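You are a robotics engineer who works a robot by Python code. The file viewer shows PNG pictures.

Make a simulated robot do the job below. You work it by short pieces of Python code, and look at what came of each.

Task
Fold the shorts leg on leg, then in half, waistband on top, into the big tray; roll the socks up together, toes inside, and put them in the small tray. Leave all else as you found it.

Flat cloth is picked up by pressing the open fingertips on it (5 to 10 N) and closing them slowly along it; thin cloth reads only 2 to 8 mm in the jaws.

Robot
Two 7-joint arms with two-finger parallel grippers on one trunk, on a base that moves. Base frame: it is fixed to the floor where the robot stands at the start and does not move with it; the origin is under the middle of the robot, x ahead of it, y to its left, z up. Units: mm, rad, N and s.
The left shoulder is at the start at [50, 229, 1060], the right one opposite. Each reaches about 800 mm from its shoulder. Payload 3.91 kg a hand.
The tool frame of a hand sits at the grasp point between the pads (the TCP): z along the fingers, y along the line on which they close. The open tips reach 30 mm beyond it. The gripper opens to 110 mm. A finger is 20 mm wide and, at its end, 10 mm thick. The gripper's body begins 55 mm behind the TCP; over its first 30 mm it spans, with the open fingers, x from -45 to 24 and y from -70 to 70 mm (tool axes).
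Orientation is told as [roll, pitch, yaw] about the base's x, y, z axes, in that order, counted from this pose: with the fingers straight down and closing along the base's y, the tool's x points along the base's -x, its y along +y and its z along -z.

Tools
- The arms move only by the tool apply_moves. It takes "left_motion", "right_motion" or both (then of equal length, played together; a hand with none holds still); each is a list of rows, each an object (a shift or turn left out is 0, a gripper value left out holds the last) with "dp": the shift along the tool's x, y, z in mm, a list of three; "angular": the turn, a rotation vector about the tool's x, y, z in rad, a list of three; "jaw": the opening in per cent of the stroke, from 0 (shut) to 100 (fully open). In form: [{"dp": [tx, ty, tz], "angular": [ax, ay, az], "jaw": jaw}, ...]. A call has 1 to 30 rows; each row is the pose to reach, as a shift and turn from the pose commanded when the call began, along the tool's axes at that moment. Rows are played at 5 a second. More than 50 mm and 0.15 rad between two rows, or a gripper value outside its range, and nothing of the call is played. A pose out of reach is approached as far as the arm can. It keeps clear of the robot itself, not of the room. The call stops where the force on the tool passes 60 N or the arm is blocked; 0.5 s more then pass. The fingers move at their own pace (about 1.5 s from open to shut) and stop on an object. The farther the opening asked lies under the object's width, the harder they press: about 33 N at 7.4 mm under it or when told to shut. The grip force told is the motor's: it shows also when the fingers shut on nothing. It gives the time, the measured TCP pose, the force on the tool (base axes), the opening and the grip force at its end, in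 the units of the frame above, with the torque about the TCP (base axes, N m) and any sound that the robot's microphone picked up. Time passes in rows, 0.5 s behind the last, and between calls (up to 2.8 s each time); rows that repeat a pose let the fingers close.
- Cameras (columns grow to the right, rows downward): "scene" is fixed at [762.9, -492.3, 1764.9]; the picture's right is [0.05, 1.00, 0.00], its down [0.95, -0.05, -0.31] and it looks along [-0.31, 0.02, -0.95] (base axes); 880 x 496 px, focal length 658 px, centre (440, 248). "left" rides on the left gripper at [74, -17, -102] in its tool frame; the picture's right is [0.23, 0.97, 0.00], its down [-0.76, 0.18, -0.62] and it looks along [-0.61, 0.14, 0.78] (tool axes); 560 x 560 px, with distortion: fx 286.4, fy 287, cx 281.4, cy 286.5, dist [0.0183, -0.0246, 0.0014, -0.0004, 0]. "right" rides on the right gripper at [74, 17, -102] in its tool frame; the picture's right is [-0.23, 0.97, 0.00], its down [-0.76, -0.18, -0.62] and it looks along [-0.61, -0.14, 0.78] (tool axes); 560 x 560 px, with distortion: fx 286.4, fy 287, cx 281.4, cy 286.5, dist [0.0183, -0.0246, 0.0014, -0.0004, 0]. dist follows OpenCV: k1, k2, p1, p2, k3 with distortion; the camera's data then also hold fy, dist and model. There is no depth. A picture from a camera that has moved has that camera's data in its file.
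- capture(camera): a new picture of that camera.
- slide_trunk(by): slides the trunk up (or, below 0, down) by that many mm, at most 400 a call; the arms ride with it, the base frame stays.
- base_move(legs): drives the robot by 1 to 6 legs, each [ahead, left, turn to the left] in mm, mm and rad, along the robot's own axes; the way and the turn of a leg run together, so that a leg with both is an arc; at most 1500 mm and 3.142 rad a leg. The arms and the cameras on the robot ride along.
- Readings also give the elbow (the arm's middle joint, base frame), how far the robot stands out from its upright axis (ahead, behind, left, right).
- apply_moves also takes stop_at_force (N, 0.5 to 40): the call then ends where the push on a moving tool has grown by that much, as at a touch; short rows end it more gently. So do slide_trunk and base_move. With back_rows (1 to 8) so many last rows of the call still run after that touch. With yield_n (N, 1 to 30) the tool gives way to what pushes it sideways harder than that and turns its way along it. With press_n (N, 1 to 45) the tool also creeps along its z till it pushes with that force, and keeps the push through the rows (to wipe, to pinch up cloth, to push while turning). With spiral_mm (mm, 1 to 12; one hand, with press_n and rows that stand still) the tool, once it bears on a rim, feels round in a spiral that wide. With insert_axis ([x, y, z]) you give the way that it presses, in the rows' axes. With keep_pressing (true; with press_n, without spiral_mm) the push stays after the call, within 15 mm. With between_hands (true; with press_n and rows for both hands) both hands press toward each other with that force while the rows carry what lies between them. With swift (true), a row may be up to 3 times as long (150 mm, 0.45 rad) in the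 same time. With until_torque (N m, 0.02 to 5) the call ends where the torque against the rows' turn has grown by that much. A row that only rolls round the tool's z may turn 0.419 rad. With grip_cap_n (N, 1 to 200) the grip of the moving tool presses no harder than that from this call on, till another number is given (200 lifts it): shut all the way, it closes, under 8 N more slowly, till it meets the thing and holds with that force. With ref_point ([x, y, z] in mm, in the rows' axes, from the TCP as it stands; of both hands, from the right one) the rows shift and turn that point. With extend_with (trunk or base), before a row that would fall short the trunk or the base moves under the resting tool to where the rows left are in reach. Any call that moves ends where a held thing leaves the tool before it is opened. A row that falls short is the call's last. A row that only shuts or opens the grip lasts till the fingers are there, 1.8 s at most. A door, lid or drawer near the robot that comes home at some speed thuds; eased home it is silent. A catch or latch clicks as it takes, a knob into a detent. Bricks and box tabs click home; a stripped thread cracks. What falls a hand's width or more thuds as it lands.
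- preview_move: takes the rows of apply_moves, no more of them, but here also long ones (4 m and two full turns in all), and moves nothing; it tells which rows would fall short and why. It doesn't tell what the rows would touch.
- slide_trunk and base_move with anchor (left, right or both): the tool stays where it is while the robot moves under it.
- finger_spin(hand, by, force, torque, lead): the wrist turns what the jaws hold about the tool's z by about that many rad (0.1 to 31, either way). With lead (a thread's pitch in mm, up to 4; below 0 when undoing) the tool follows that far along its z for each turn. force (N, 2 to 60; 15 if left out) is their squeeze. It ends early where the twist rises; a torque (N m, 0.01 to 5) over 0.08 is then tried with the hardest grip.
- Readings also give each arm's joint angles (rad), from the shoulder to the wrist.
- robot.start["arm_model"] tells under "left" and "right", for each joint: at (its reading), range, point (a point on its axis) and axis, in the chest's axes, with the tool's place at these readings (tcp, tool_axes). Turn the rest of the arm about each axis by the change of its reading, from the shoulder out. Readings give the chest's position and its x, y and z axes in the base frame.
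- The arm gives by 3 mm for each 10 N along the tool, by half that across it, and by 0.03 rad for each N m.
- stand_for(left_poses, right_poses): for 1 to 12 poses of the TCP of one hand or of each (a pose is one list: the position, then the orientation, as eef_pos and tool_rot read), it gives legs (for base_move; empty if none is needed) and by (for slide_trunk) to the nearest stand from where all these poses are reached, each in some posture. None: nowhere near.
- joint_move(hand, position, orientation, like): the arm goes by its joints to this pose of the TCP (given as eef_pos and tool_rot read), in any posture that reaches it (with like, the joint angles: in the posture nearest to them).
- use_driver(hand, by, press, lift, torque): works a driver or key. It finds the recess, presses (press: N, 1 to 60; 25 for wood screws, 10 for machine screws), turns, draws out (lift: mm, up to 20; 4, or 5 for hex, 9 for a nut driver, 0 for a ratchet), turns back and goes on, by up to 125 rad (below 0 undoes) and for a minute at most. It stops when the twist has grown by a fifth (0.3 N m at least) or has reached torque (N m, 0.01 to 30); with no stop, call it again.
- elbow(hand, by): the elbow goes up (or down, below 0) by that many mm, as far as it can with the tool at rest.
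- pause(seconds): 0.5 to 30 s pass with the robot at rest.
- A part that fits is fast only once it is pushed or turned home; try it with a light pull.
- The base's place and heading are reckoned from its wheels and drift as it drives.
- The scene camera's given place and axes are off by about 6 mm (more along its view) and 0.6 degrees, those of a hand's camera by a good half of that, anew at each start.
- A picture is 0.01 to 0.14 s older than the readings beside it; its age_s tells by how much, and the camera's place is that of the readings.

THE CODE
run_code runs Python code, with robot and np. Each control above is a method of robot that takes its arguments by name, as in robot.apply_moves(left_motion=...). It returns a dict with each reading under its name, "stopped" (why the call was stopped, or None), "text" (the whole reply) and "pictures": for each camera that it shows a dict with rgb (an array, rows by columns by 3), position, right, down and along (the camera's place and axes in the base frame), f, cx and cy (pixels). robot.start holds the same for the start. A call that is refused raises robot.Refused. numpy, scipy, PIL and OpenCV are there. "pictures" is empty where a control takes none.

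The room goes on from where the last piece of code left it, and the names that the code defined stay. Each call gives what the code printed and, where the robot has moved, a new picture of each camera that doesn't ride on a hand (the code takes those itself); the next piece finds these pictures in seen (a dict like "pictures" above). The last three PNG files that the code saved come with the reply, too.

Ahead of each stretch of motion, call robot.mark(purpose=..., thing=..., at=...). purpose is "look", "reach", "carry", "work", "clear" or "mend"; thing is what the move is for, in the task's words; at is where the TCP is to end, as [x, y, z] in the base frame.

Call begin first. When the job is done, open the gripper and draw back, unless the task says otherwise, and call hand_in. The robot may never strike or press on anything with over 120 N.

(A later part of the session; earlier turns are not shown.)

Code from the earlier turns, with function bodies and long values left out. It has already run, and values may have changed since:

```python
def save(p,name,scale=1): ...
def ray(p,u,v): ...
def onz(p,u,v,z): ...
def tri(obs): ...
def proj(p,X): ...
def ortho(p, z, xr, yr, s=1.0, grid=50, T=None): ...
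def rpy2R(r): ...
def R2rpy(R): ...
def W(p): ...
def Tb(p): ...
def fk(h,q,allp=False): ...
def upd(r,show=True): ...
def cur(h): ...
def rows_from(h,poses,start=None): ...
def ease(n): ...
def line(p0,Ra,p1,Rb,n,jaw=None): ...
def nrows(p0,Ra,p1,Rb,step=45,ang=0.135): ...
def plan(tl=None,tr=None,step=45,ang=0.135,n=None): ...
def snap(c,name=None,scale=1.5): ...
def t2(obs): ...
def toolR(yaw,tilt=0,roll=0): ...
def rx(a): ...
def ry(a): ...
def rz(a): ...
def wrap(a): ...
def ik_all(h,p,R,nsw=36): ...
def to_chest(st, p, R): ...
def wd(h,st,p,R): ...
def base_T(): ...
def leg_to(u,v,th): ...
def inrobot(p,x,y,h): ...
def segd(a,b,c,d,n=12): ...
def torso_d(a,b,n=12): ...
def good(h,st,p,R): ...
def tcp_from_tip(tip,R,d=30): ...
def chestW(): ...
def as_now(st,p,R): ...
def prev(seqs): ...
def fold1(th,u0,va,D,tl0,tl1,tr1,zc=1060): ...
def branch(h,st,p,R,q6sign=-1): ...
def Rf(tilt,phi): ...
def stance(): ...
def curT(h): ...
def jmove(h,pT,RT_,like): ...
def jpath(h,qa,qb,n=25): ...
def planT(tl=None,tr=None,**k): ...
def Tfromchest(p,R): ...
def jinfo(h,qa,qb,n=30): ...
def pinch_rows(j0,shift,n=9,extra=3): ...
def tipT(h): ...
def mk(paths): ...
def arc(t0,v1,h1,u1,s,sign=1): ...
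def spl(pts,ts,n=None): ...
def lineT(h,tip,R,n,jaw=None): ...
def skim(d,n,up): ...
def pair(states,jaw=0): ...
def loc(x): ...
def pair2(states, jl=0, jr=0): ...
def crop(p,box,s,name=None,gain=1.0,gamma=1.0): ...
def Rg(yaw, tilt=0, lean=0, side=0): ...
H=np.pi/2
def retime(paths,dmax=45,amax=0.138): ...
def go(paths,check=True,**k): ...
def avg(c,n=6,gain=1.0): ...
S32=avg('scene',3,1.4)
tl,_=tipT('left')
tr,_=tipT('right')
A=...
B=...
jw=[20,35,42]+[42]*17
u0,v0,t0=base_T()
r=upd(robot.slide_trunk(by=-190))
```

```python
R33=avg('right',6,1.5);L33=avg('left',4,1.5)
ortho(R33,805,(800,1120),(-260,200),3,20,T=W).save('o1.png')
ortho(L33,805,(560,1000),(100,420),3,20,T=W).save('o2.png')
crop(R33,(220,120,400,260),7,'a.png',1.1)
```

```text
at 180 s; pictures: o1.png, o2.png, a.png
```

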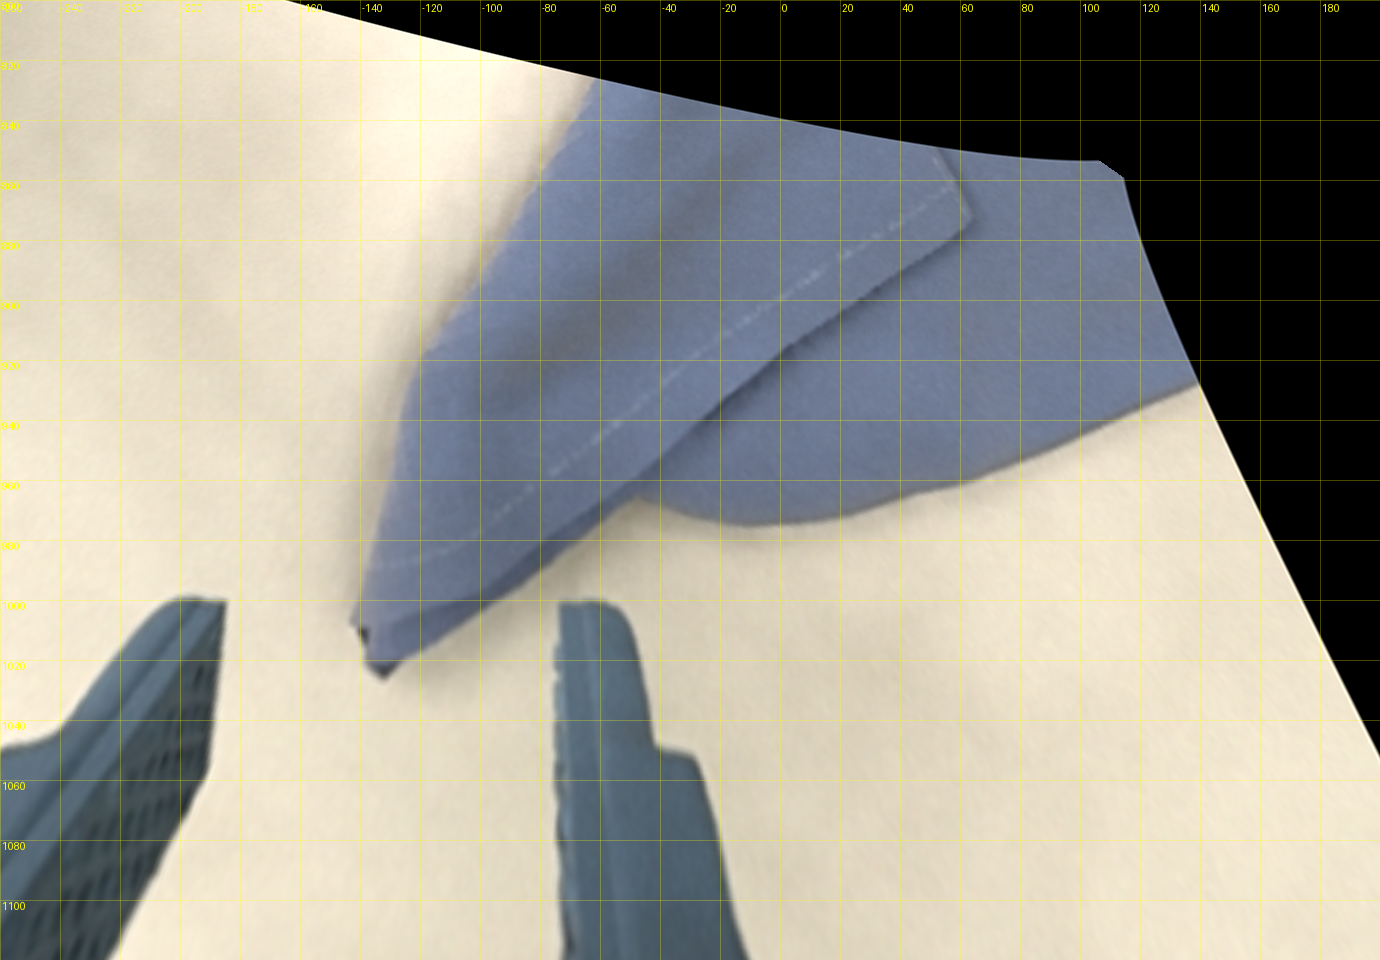

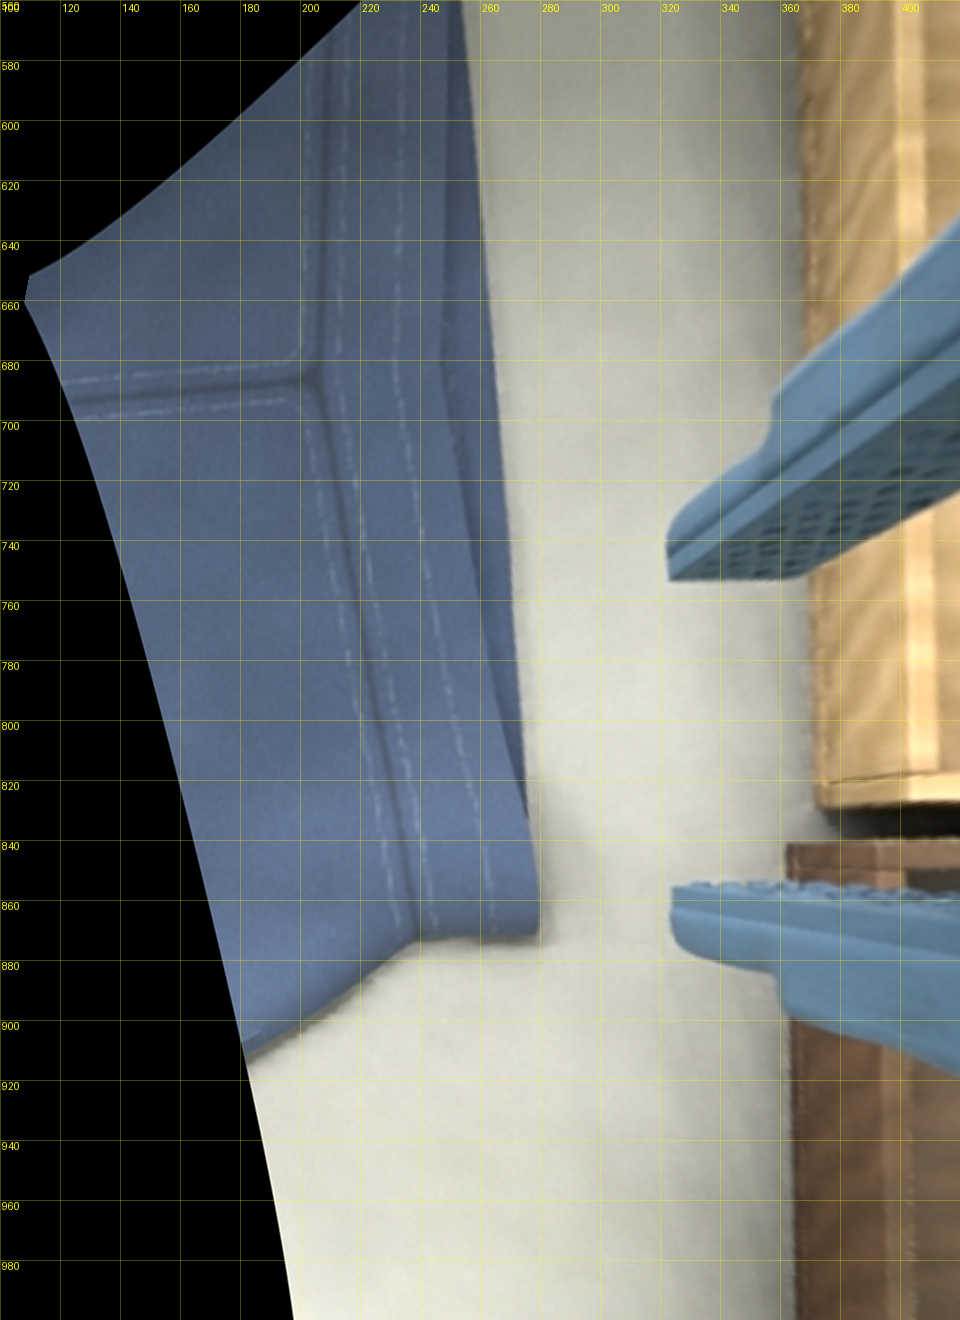

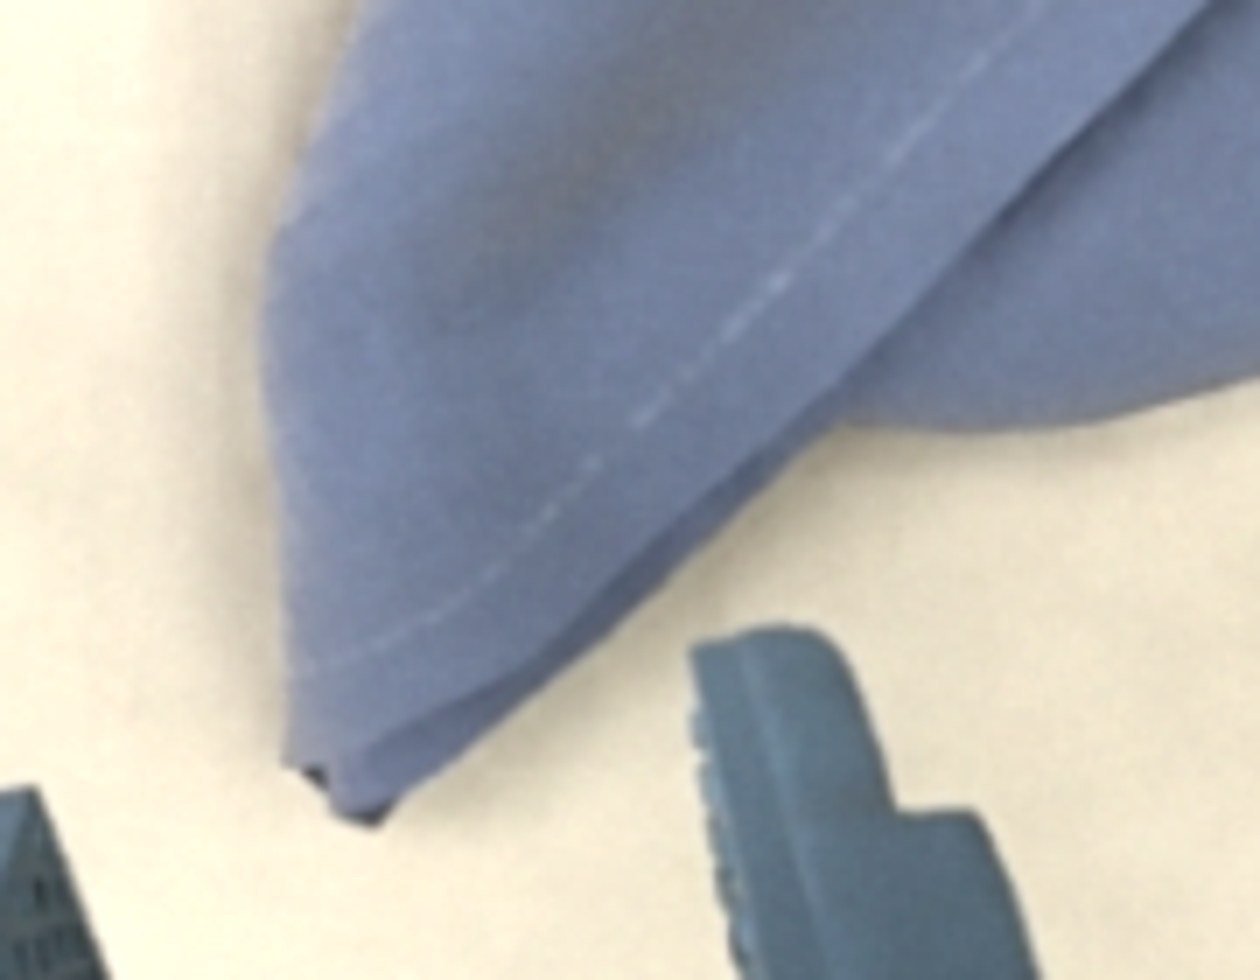

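```python
Rh=Rg(0,0,0.6);Rw=Rg(H+0.06,0,-0.06)
tl,_=tipT('left');tr,_=tipT('right')
n=9
r=go({'left':lineT('left',[857,257,822],Rw,n,42),'right':lineT('right',[990,-122,835],Rh,n,60)})
R34=avg('right',3,1.3);save(R34,'r.png',1.5);L34=avg('left',3,1.3);save(L34,'l.png',1.5)
```

```text
t 182.0 stopped None
  left T [858.5 257.8 850.9] rpyT [ 0.056 -0.002  1.635] F [ 0.1 -0.3 -0.2] w 46.1 g 0.1 q [1.347, 0.607, -1.351, 1.278, 1.403, -1.648, 2.278] elbT [ 617.  421. 1035.]
  right T [ 973.4 -122.   859.3] rpyT [-0.002 -0.599 -0.   ] F [-0.5  0.2  0.3] w 66.5 g 0.0 q [1.201, 0.431, -1.175, 1.257, 0.763, -1.241, 0.789] elbT [ 634. -310.  992.]
  chestT [ 308.9   29.8 1089. ] base [287.2, -101.1, -0.416] out [690.0, 300.0, 460.0, 410.0]
at 182 s; pictures: scene, r.png, l.png
```

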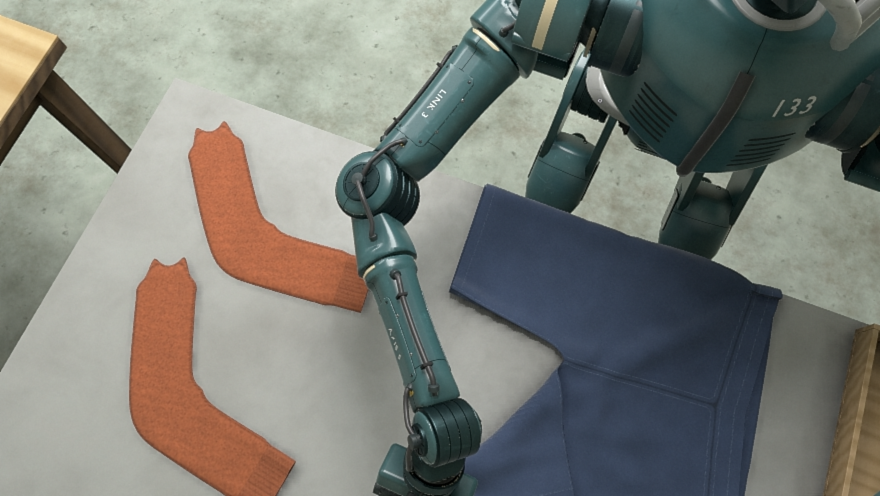

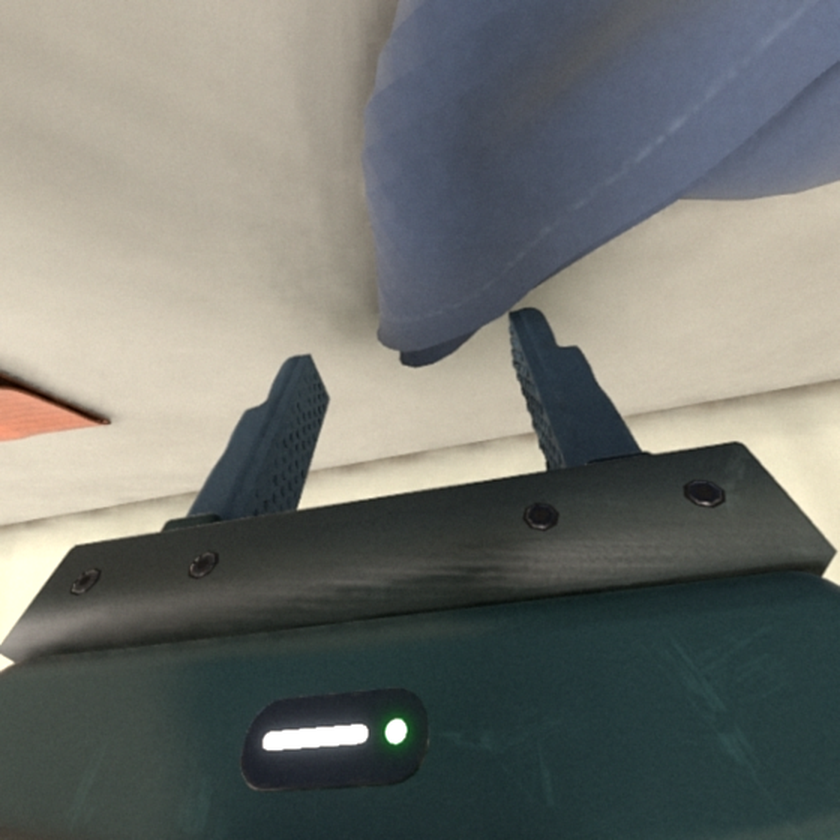

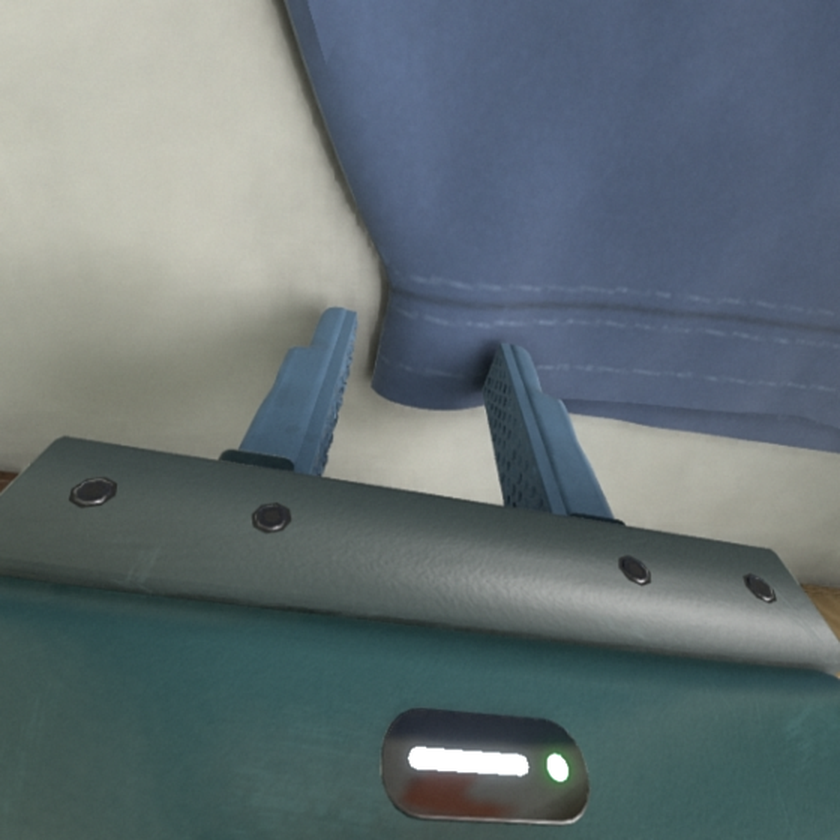

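```python
for h in ('left','right'):
    p,R=tipT(h); print(h,np.round(p,1)); print(np.round(R,3))
print(base_T())
ps=snap('scene','s.png',1.5)
pl=snap('left','l.png',1.5)
pr=snap('right','r.png',1.5)
```

```text
left [856.8 257.7 820.9]
[[ 0.064 -0.996 -0.056]
 [-0.998 -0.064 -0.002]
 [-0.002  0.056 -0.998]]
right [ 990.3 -122.   834.5]
[[-0.826  0.001  0.564]
 [ 0.     1.    -0.002]
 [-0.564 -0.002 -0.826]]
(np.float64(303.31347023243245), np.float64(26.570449291634148), np.float64(0.009850364807893197))
at 182 s; pictures: s.png, l.png, r.png
```

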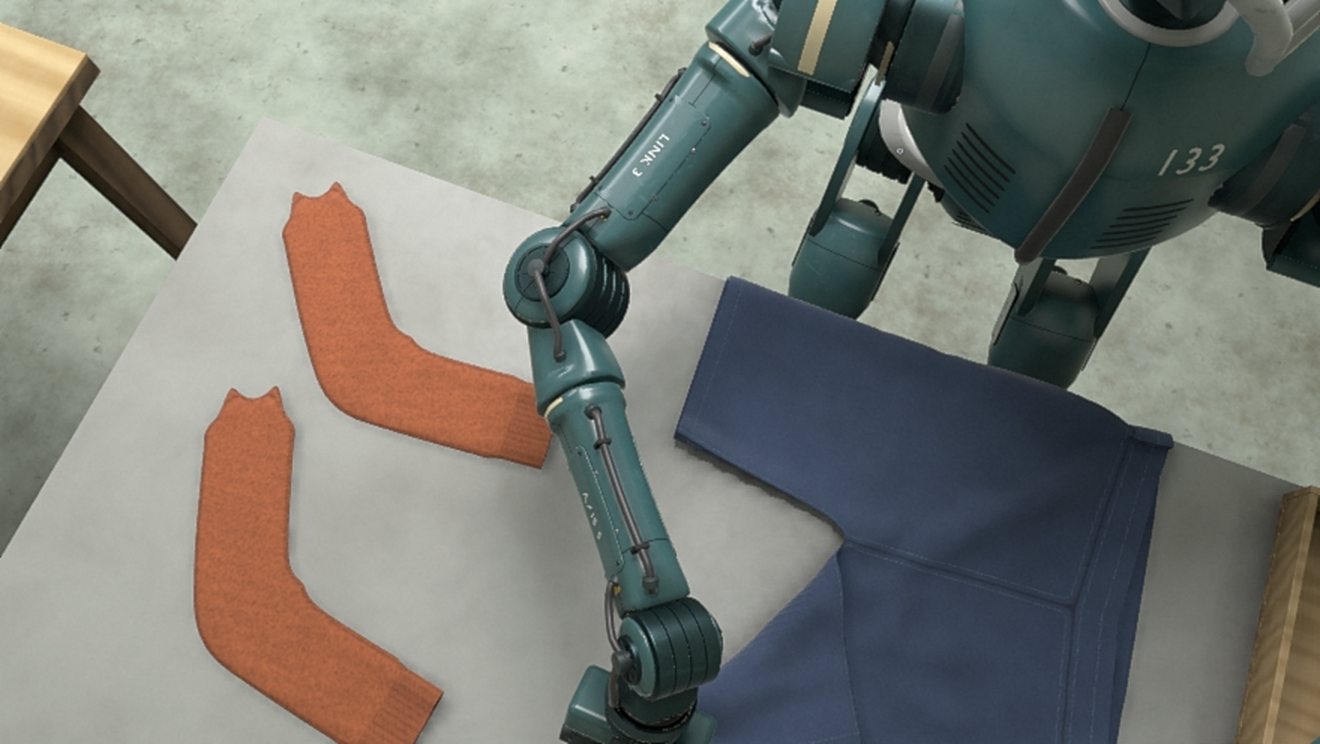

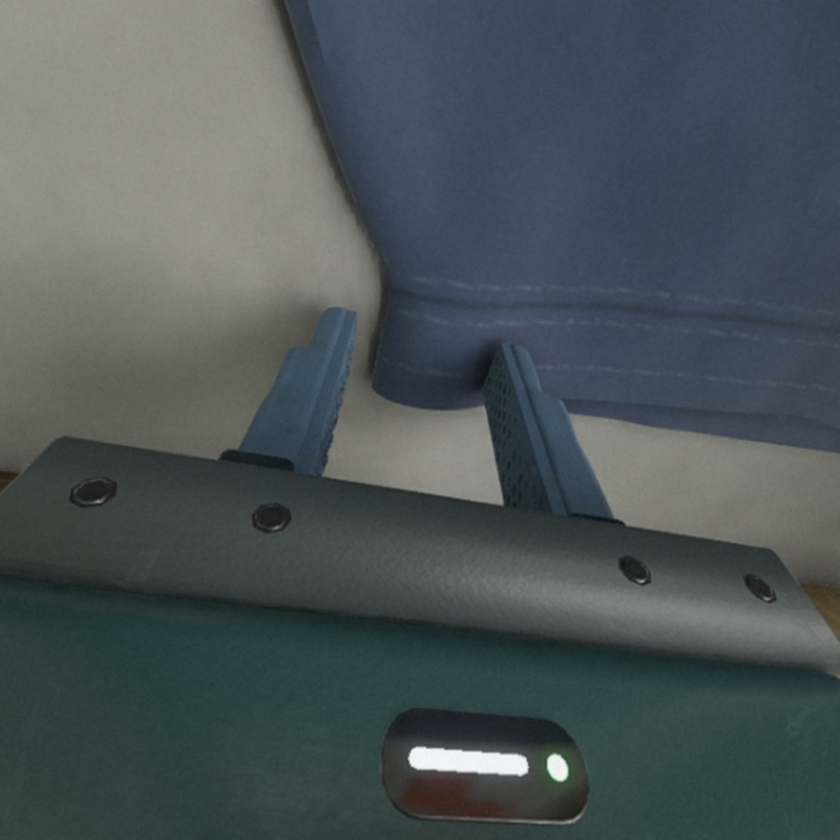

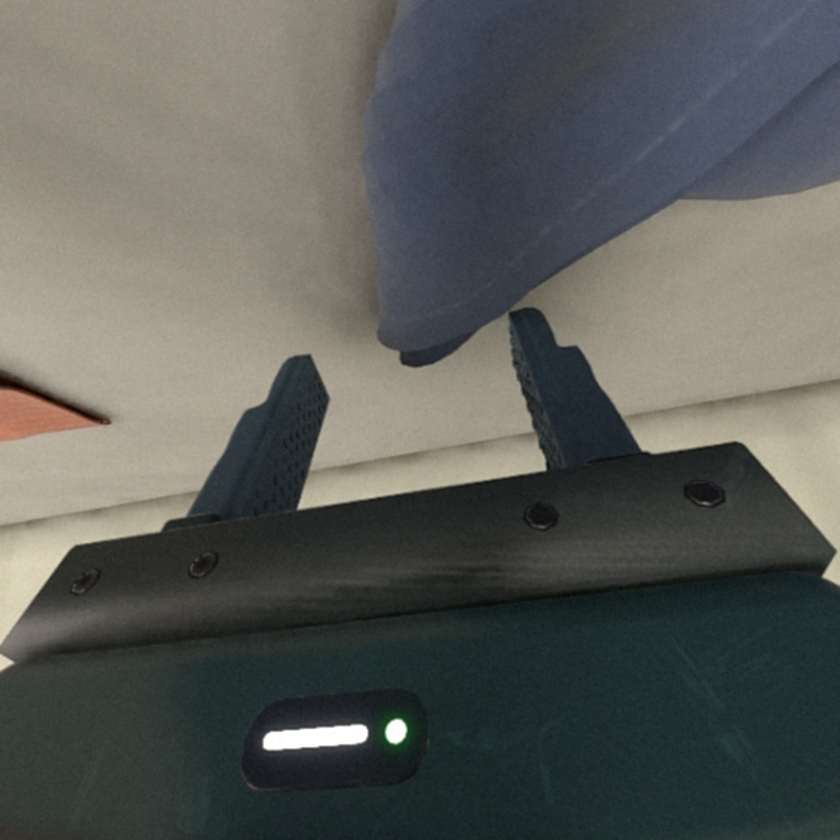

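```python
pr=avg('right',6,1.3); pl=avg('left',6,1.2)
ortho(pr,810,(820,1100),(-260,120),3,20,T=W).save('or.png')
ortho(pl,810,(760,960),(120,330),4,20,T=W).save('ol.png')
ps=avg('scene',4,1.1)
ortho(ps,803,(400,1100),(-350,450),1.2,50,T=W).save('os.png')
```

```text
at 182 s; pictures: or.png, ol.png, os.png
```

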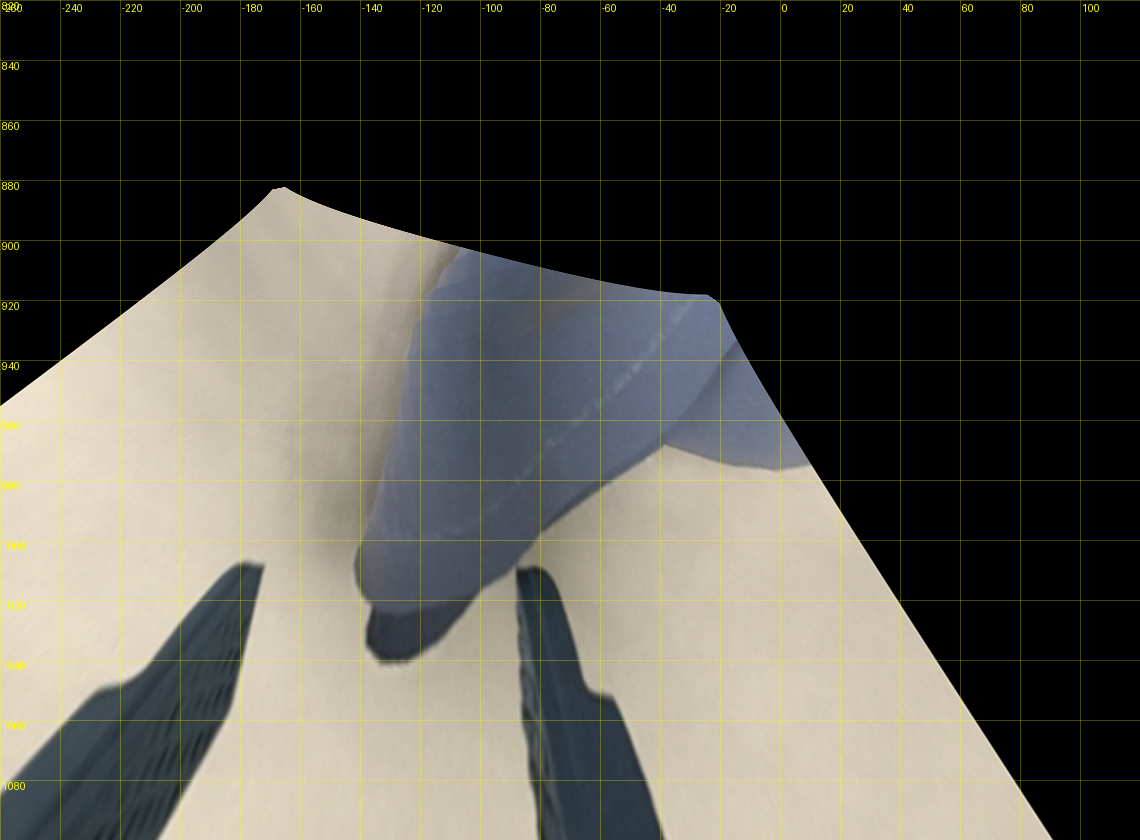

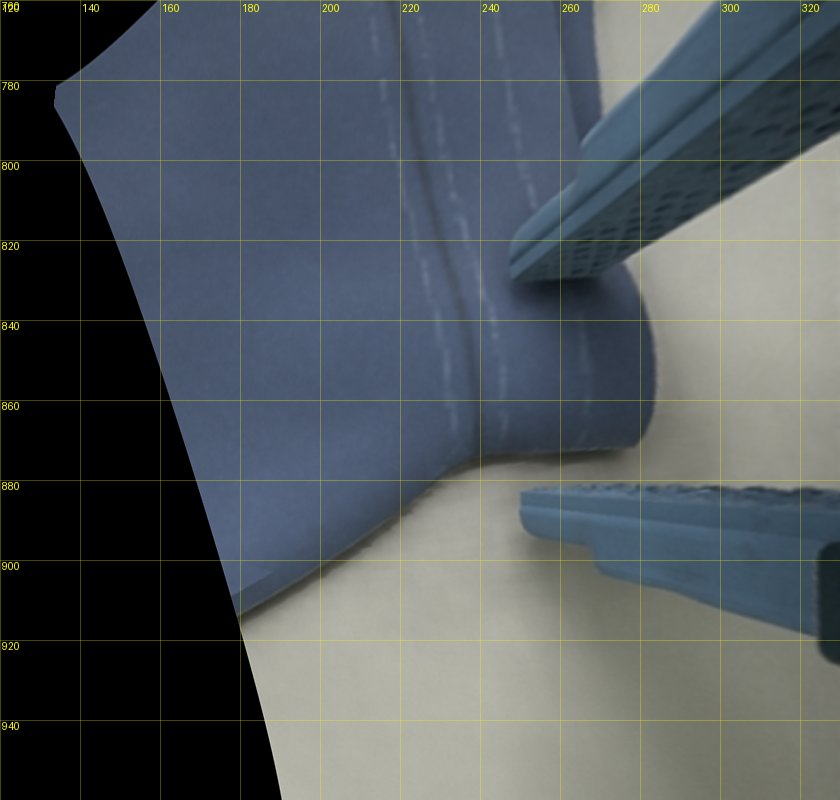

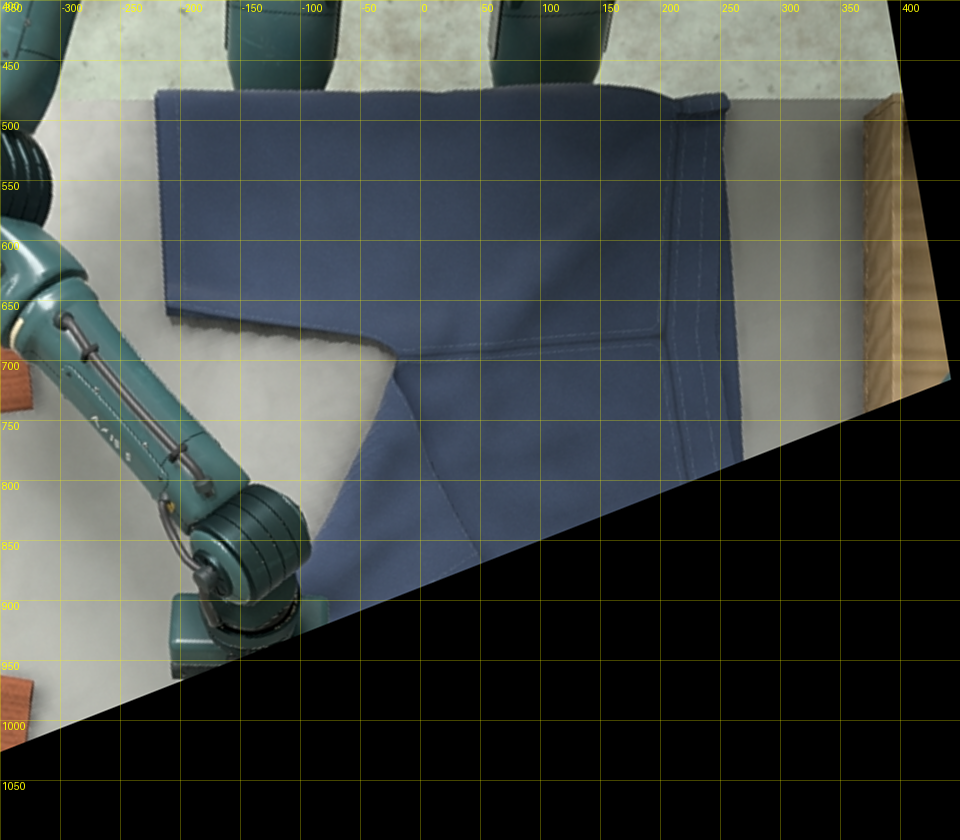

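```python
robot.mark(purpose='reach',thing='shorts',at=W([857,257,838]).tolist())
tl,Rl=tipT('left'); tr,Rr=tipT('right')
r=go({'left':line(tl,Rl,np.array([856.5,257.5,810.]),Rl,3,None),'right':line(tr,Rr,np.array([997.,-121.,813.]),Rr,3,None)})
r=upd(robot.apply_moves(left_motion=[{'dp':[0,0,0]}]*5,right_motion=[{'dp':[0,0,0]}]*5,press_n=7,keep_pressing=True))
for h in ('left','right'): print(h,tipT(h)[0].round(1))
pl=snap('left','l.png',1.5);pr=snap('right','r.png',1.5)
```

```text
t 182.9 stopped None
  left T [858.2 257.7 840.3] rpyT [ 0.054 -0.003  1.635] F [-0.  -0.4 -0.1] w 46.1 g 0.1 q [1.33, 0.606, -1.354, 1.272, 1.393, -1.628, 2.276] elbT [ 616.  421. 1030.]
  right T [ 979.5 -121.6  837.5] rpyT [-0.002 -0.597 -0.   ] F [-0.7  0.2  0.1] w 66.5 g 0.0 q [1.175, 0.405, -1.182, 1.196, 0.744, -1.19, 0.777] elbT [ 633. -302.  983.]
  chestT [ 308.9   29.7 1089. ] base [287.2, -101.1, -0.416] out [700.0, 300.0, 460.0, 410.0]
t 184.2 stopped None
  left T [857.6 257.3 834.9] rpyT [ 0.05  -0.002  1.635] F [-0.1  0.   7.1] w 45.9 g 0.0 q [1.318, 0.604, -1.354, 1.269, 1.384, -1.616, 2.274] elbT [ 615.  421. 1027.]
  right T [ 984.  -120.8  833.9] rpyT [ 0.007 -0.602 -0.003] F [-2.1 -0.5  5.2] w 66.5 g 0.2 q [1.171, 0.391, -1.178, 1.159, 0.742, -1.166, 0.764] elbT [ 634. -299.  982.]
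  chestT [ 308.    29.7 1089.2] base [287.2, -101.1, -0.416] out [700.0, 300.0, 460.0, 400.0]
left [856.1 257.2 804.9]
right [1001.  -120.7  809.2]
at 184 s; pictures: scene, l.png, r.png
```

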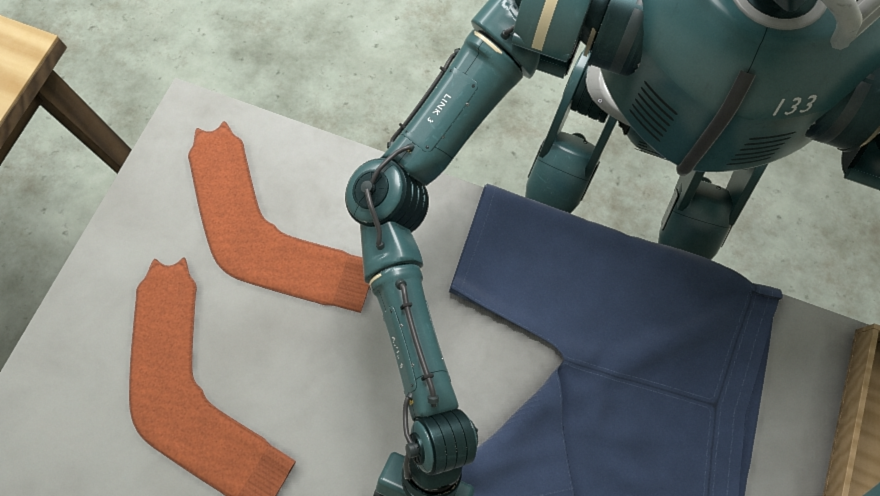

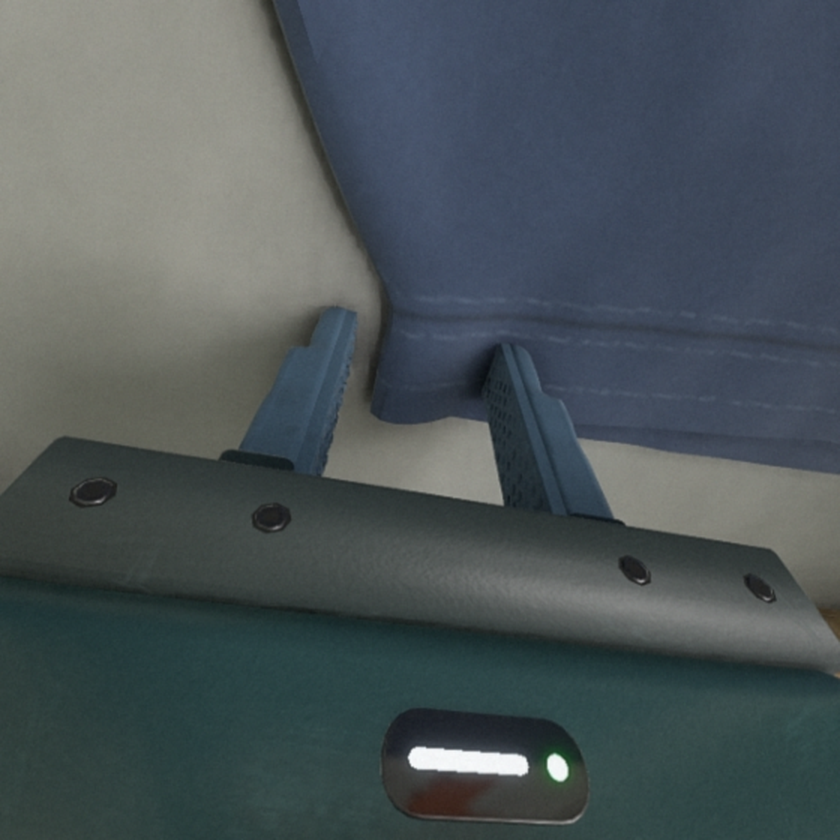

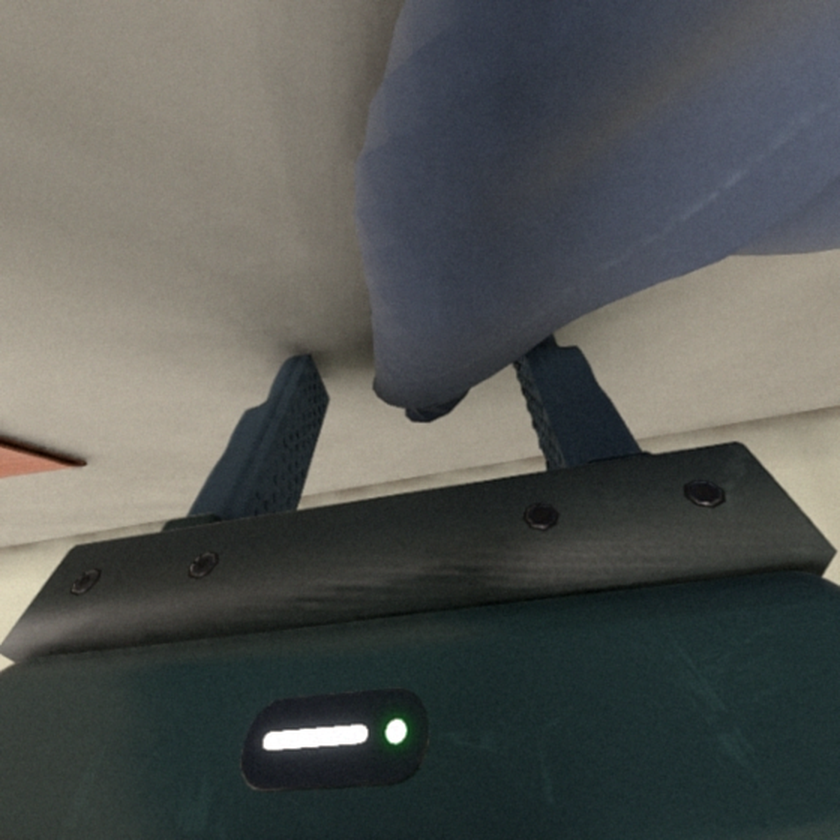

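```python
robot.mark(purpose='work',thing='shorts',at=W([841,257,835]).tolist())
r=upd(robot.apply_moves(left_motion=pinch_rows(42,17,8,2),right_motion=pinch_rows(60,1.0,8,2),press_n=6))
for h in ('left','right'): print(h,tipT(h)[0].round(1))
pl=snap('left','l.png',1.5);pr=snap('right','r.png',1.5)
```

```text
t 186.5 stopped None
  left T [841.1 255.8 835.8] rpyT [ 0.054 -0.004  1.632] F [ 2.3 -0.6  5.8] w 4.6 g 33.3 q [1.304, 0.644, -1.349, 1.363, 1.386, -1.628, 2.321] elbT [ 608.  431. 1025.]
  right T [ 985.3 -119.6  834.2] rpyT [ 0.003 -0.602 -0.002] F [-1.6  1.   7.1] w 7.7 g 5.5 q [1.173, 0.384, -1.176, 1.15, 0.742, -1.166, 0.759] elbT [ 635. -296.  982.]
  chestT [ 308.    29.9 1089.1] base [287.2, -101.1, -0.416] out [700.0, 300.0, 470.0, 400.0]
left [839.4 255.8 805.8]
right [1002.3 -119.5  809.5]
at 187 s; pictures: scene, l.png, r.png
```

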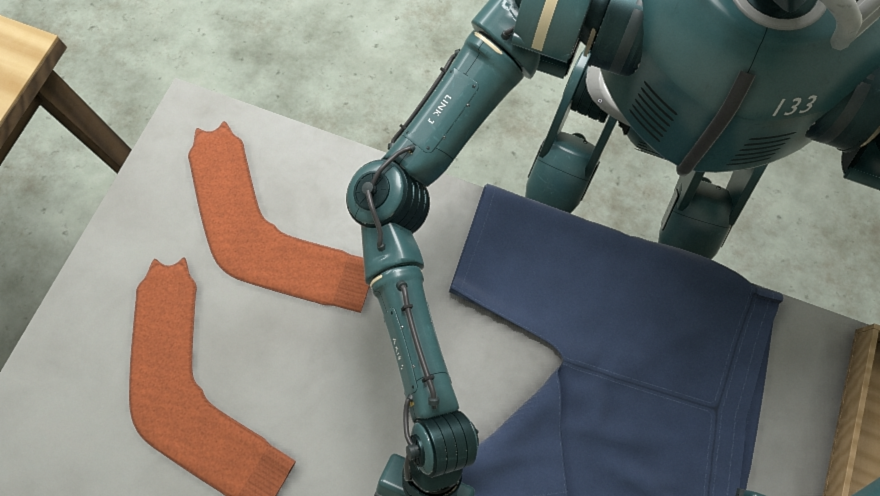

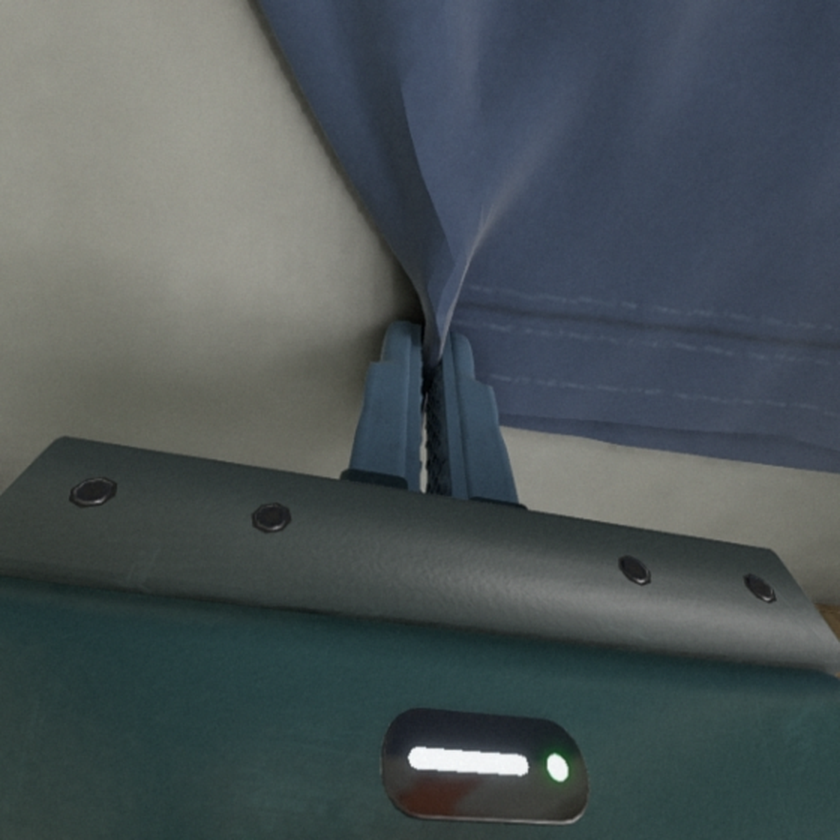

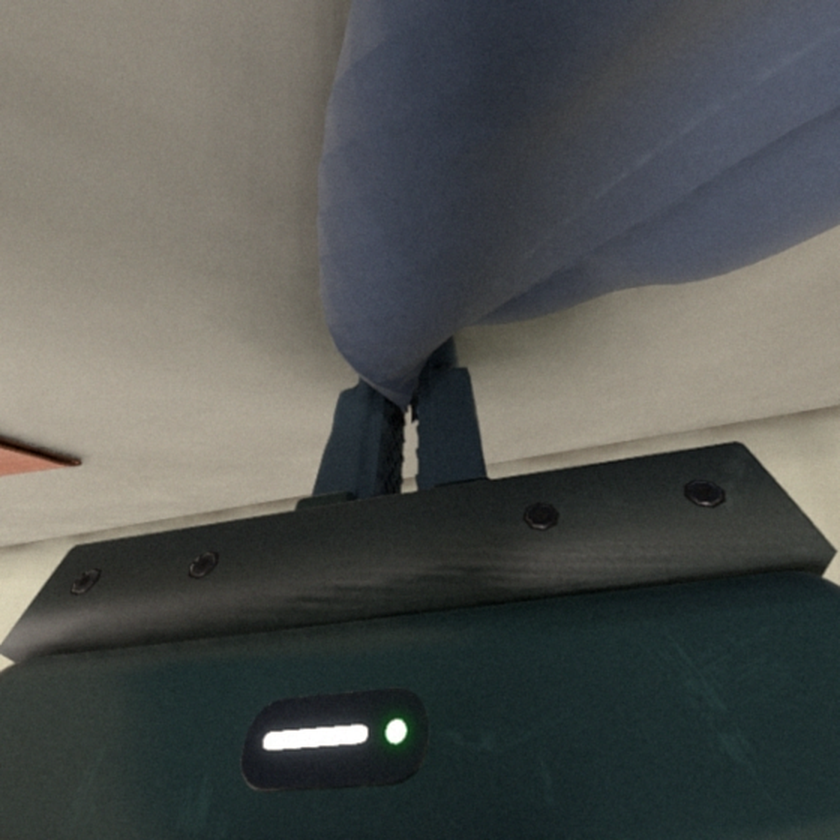

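```python
robot.mark(purpose='work',thing='shorts',at=W([776,254,955]).tolist())
tl,Rl=tipT('left'); tr,Rr=tipT('right')
n=12
PL=spl([list(tl)+[-0.06],[830,255.5,860,0.0],[776,254,926,0.15]],[0,6,12])
PR=spl([list(tr)+[0.6],[962,-145,925,0.6],[840,-180,1045,0.6]],[0,6,12])
paths={'left':[(p[:3],Rg(H+0.06,0,p[3]),0) for p in PL],'right':[(p[:3],Rg(0,0,p[3]),0) for p in PR]}
r=go(paths)
for h in ('left','right'): print(h,tipT(h)[0].round(1))
pl=snap('left','l.png',1.5);pr=snap('right','r.png',1.5)
```

```text
t 189.3 stopped None
  left T [771.8 252.5 953.1] rpyT [-0.148  0.014  1.632] F [ 0.7 -6.8  0.8] w 4.4 g 33.4 q [1.45, 0.876, -1.244, 1.89, 1.447, -1.731, 2.602] elbT [ 569.  487. 1068.]
  right T [ 822.2 -177.3 1066.1] rpyT [-0.    -0.595  0.005] F [-1.1  6.3 -1.8] w 7.7 g 5.9 q [1.421, 0.77, -0.915, 1.925, 1.11, -1.812, 0.925] elbT [ 594. -403. 1064.]
  chestT [ 308.9   29.8 1086.8] base [287.2, -101.1, -0.416] out [540.0, 300.0, 520.0, 510.0]
left [776.3 252.3 923.4]
right [ 839.  -177.2 1041.3]
at 192 s; pictures: scene, l.png, r.png
```

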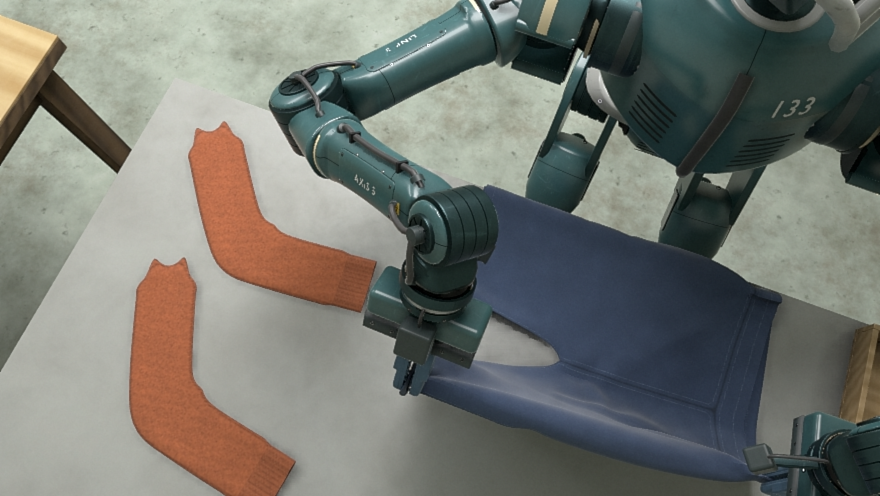

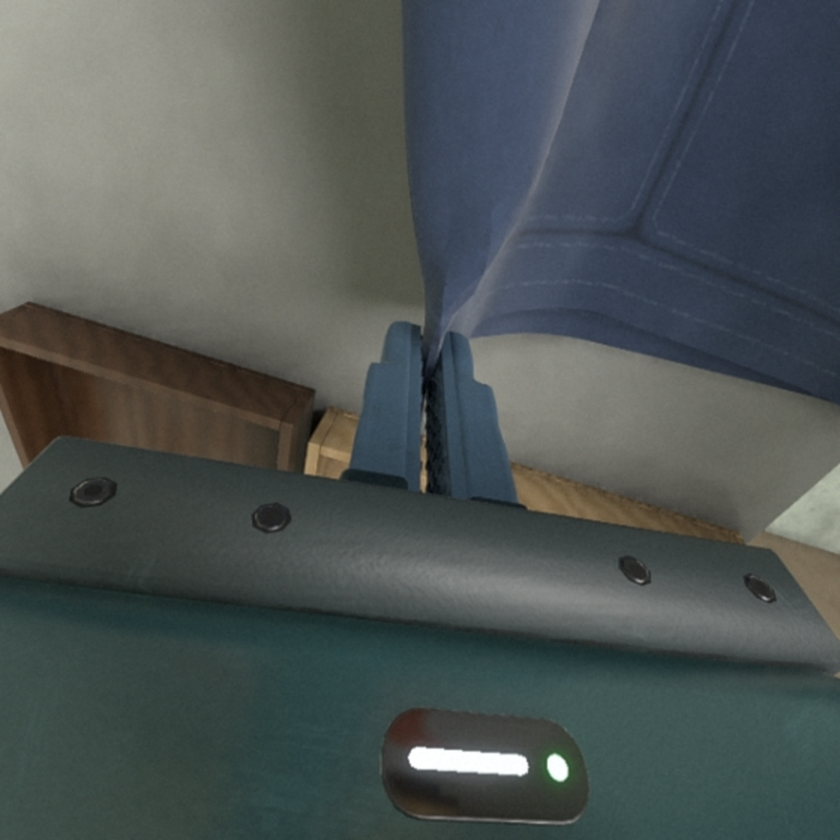

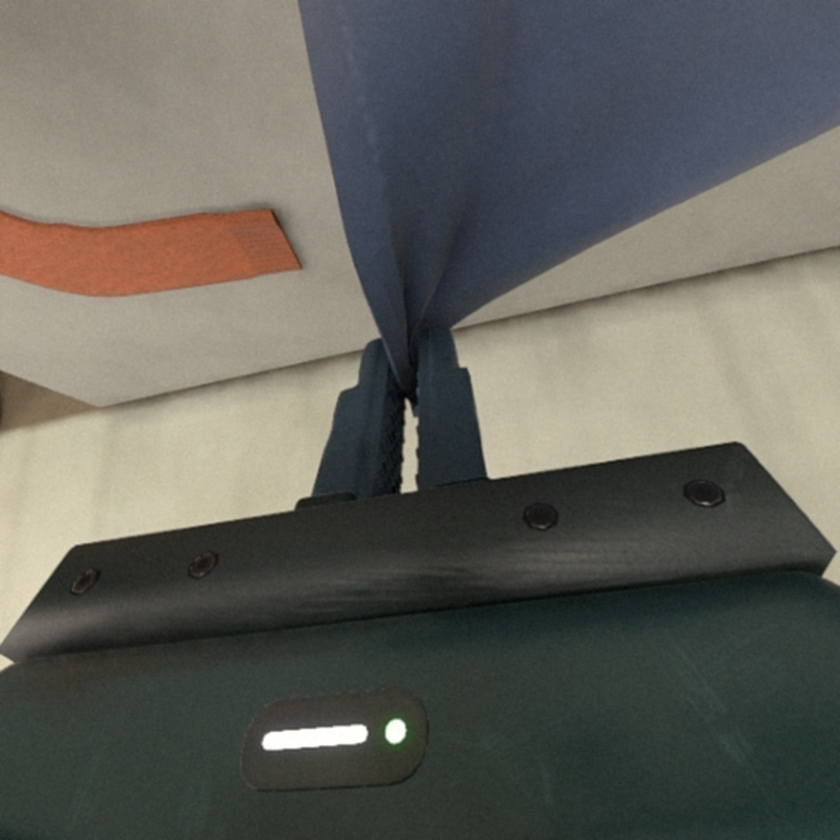

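```python
ps=avg('scene',6,1.0)
crop(ps,(360,160,860,496),3,'s.png',1.5,0.9)
pr=avg('right',4,1.4);save(pr,'r.png',1.5)
```

```text
at 193 s; pictures: s.png, r.png
```

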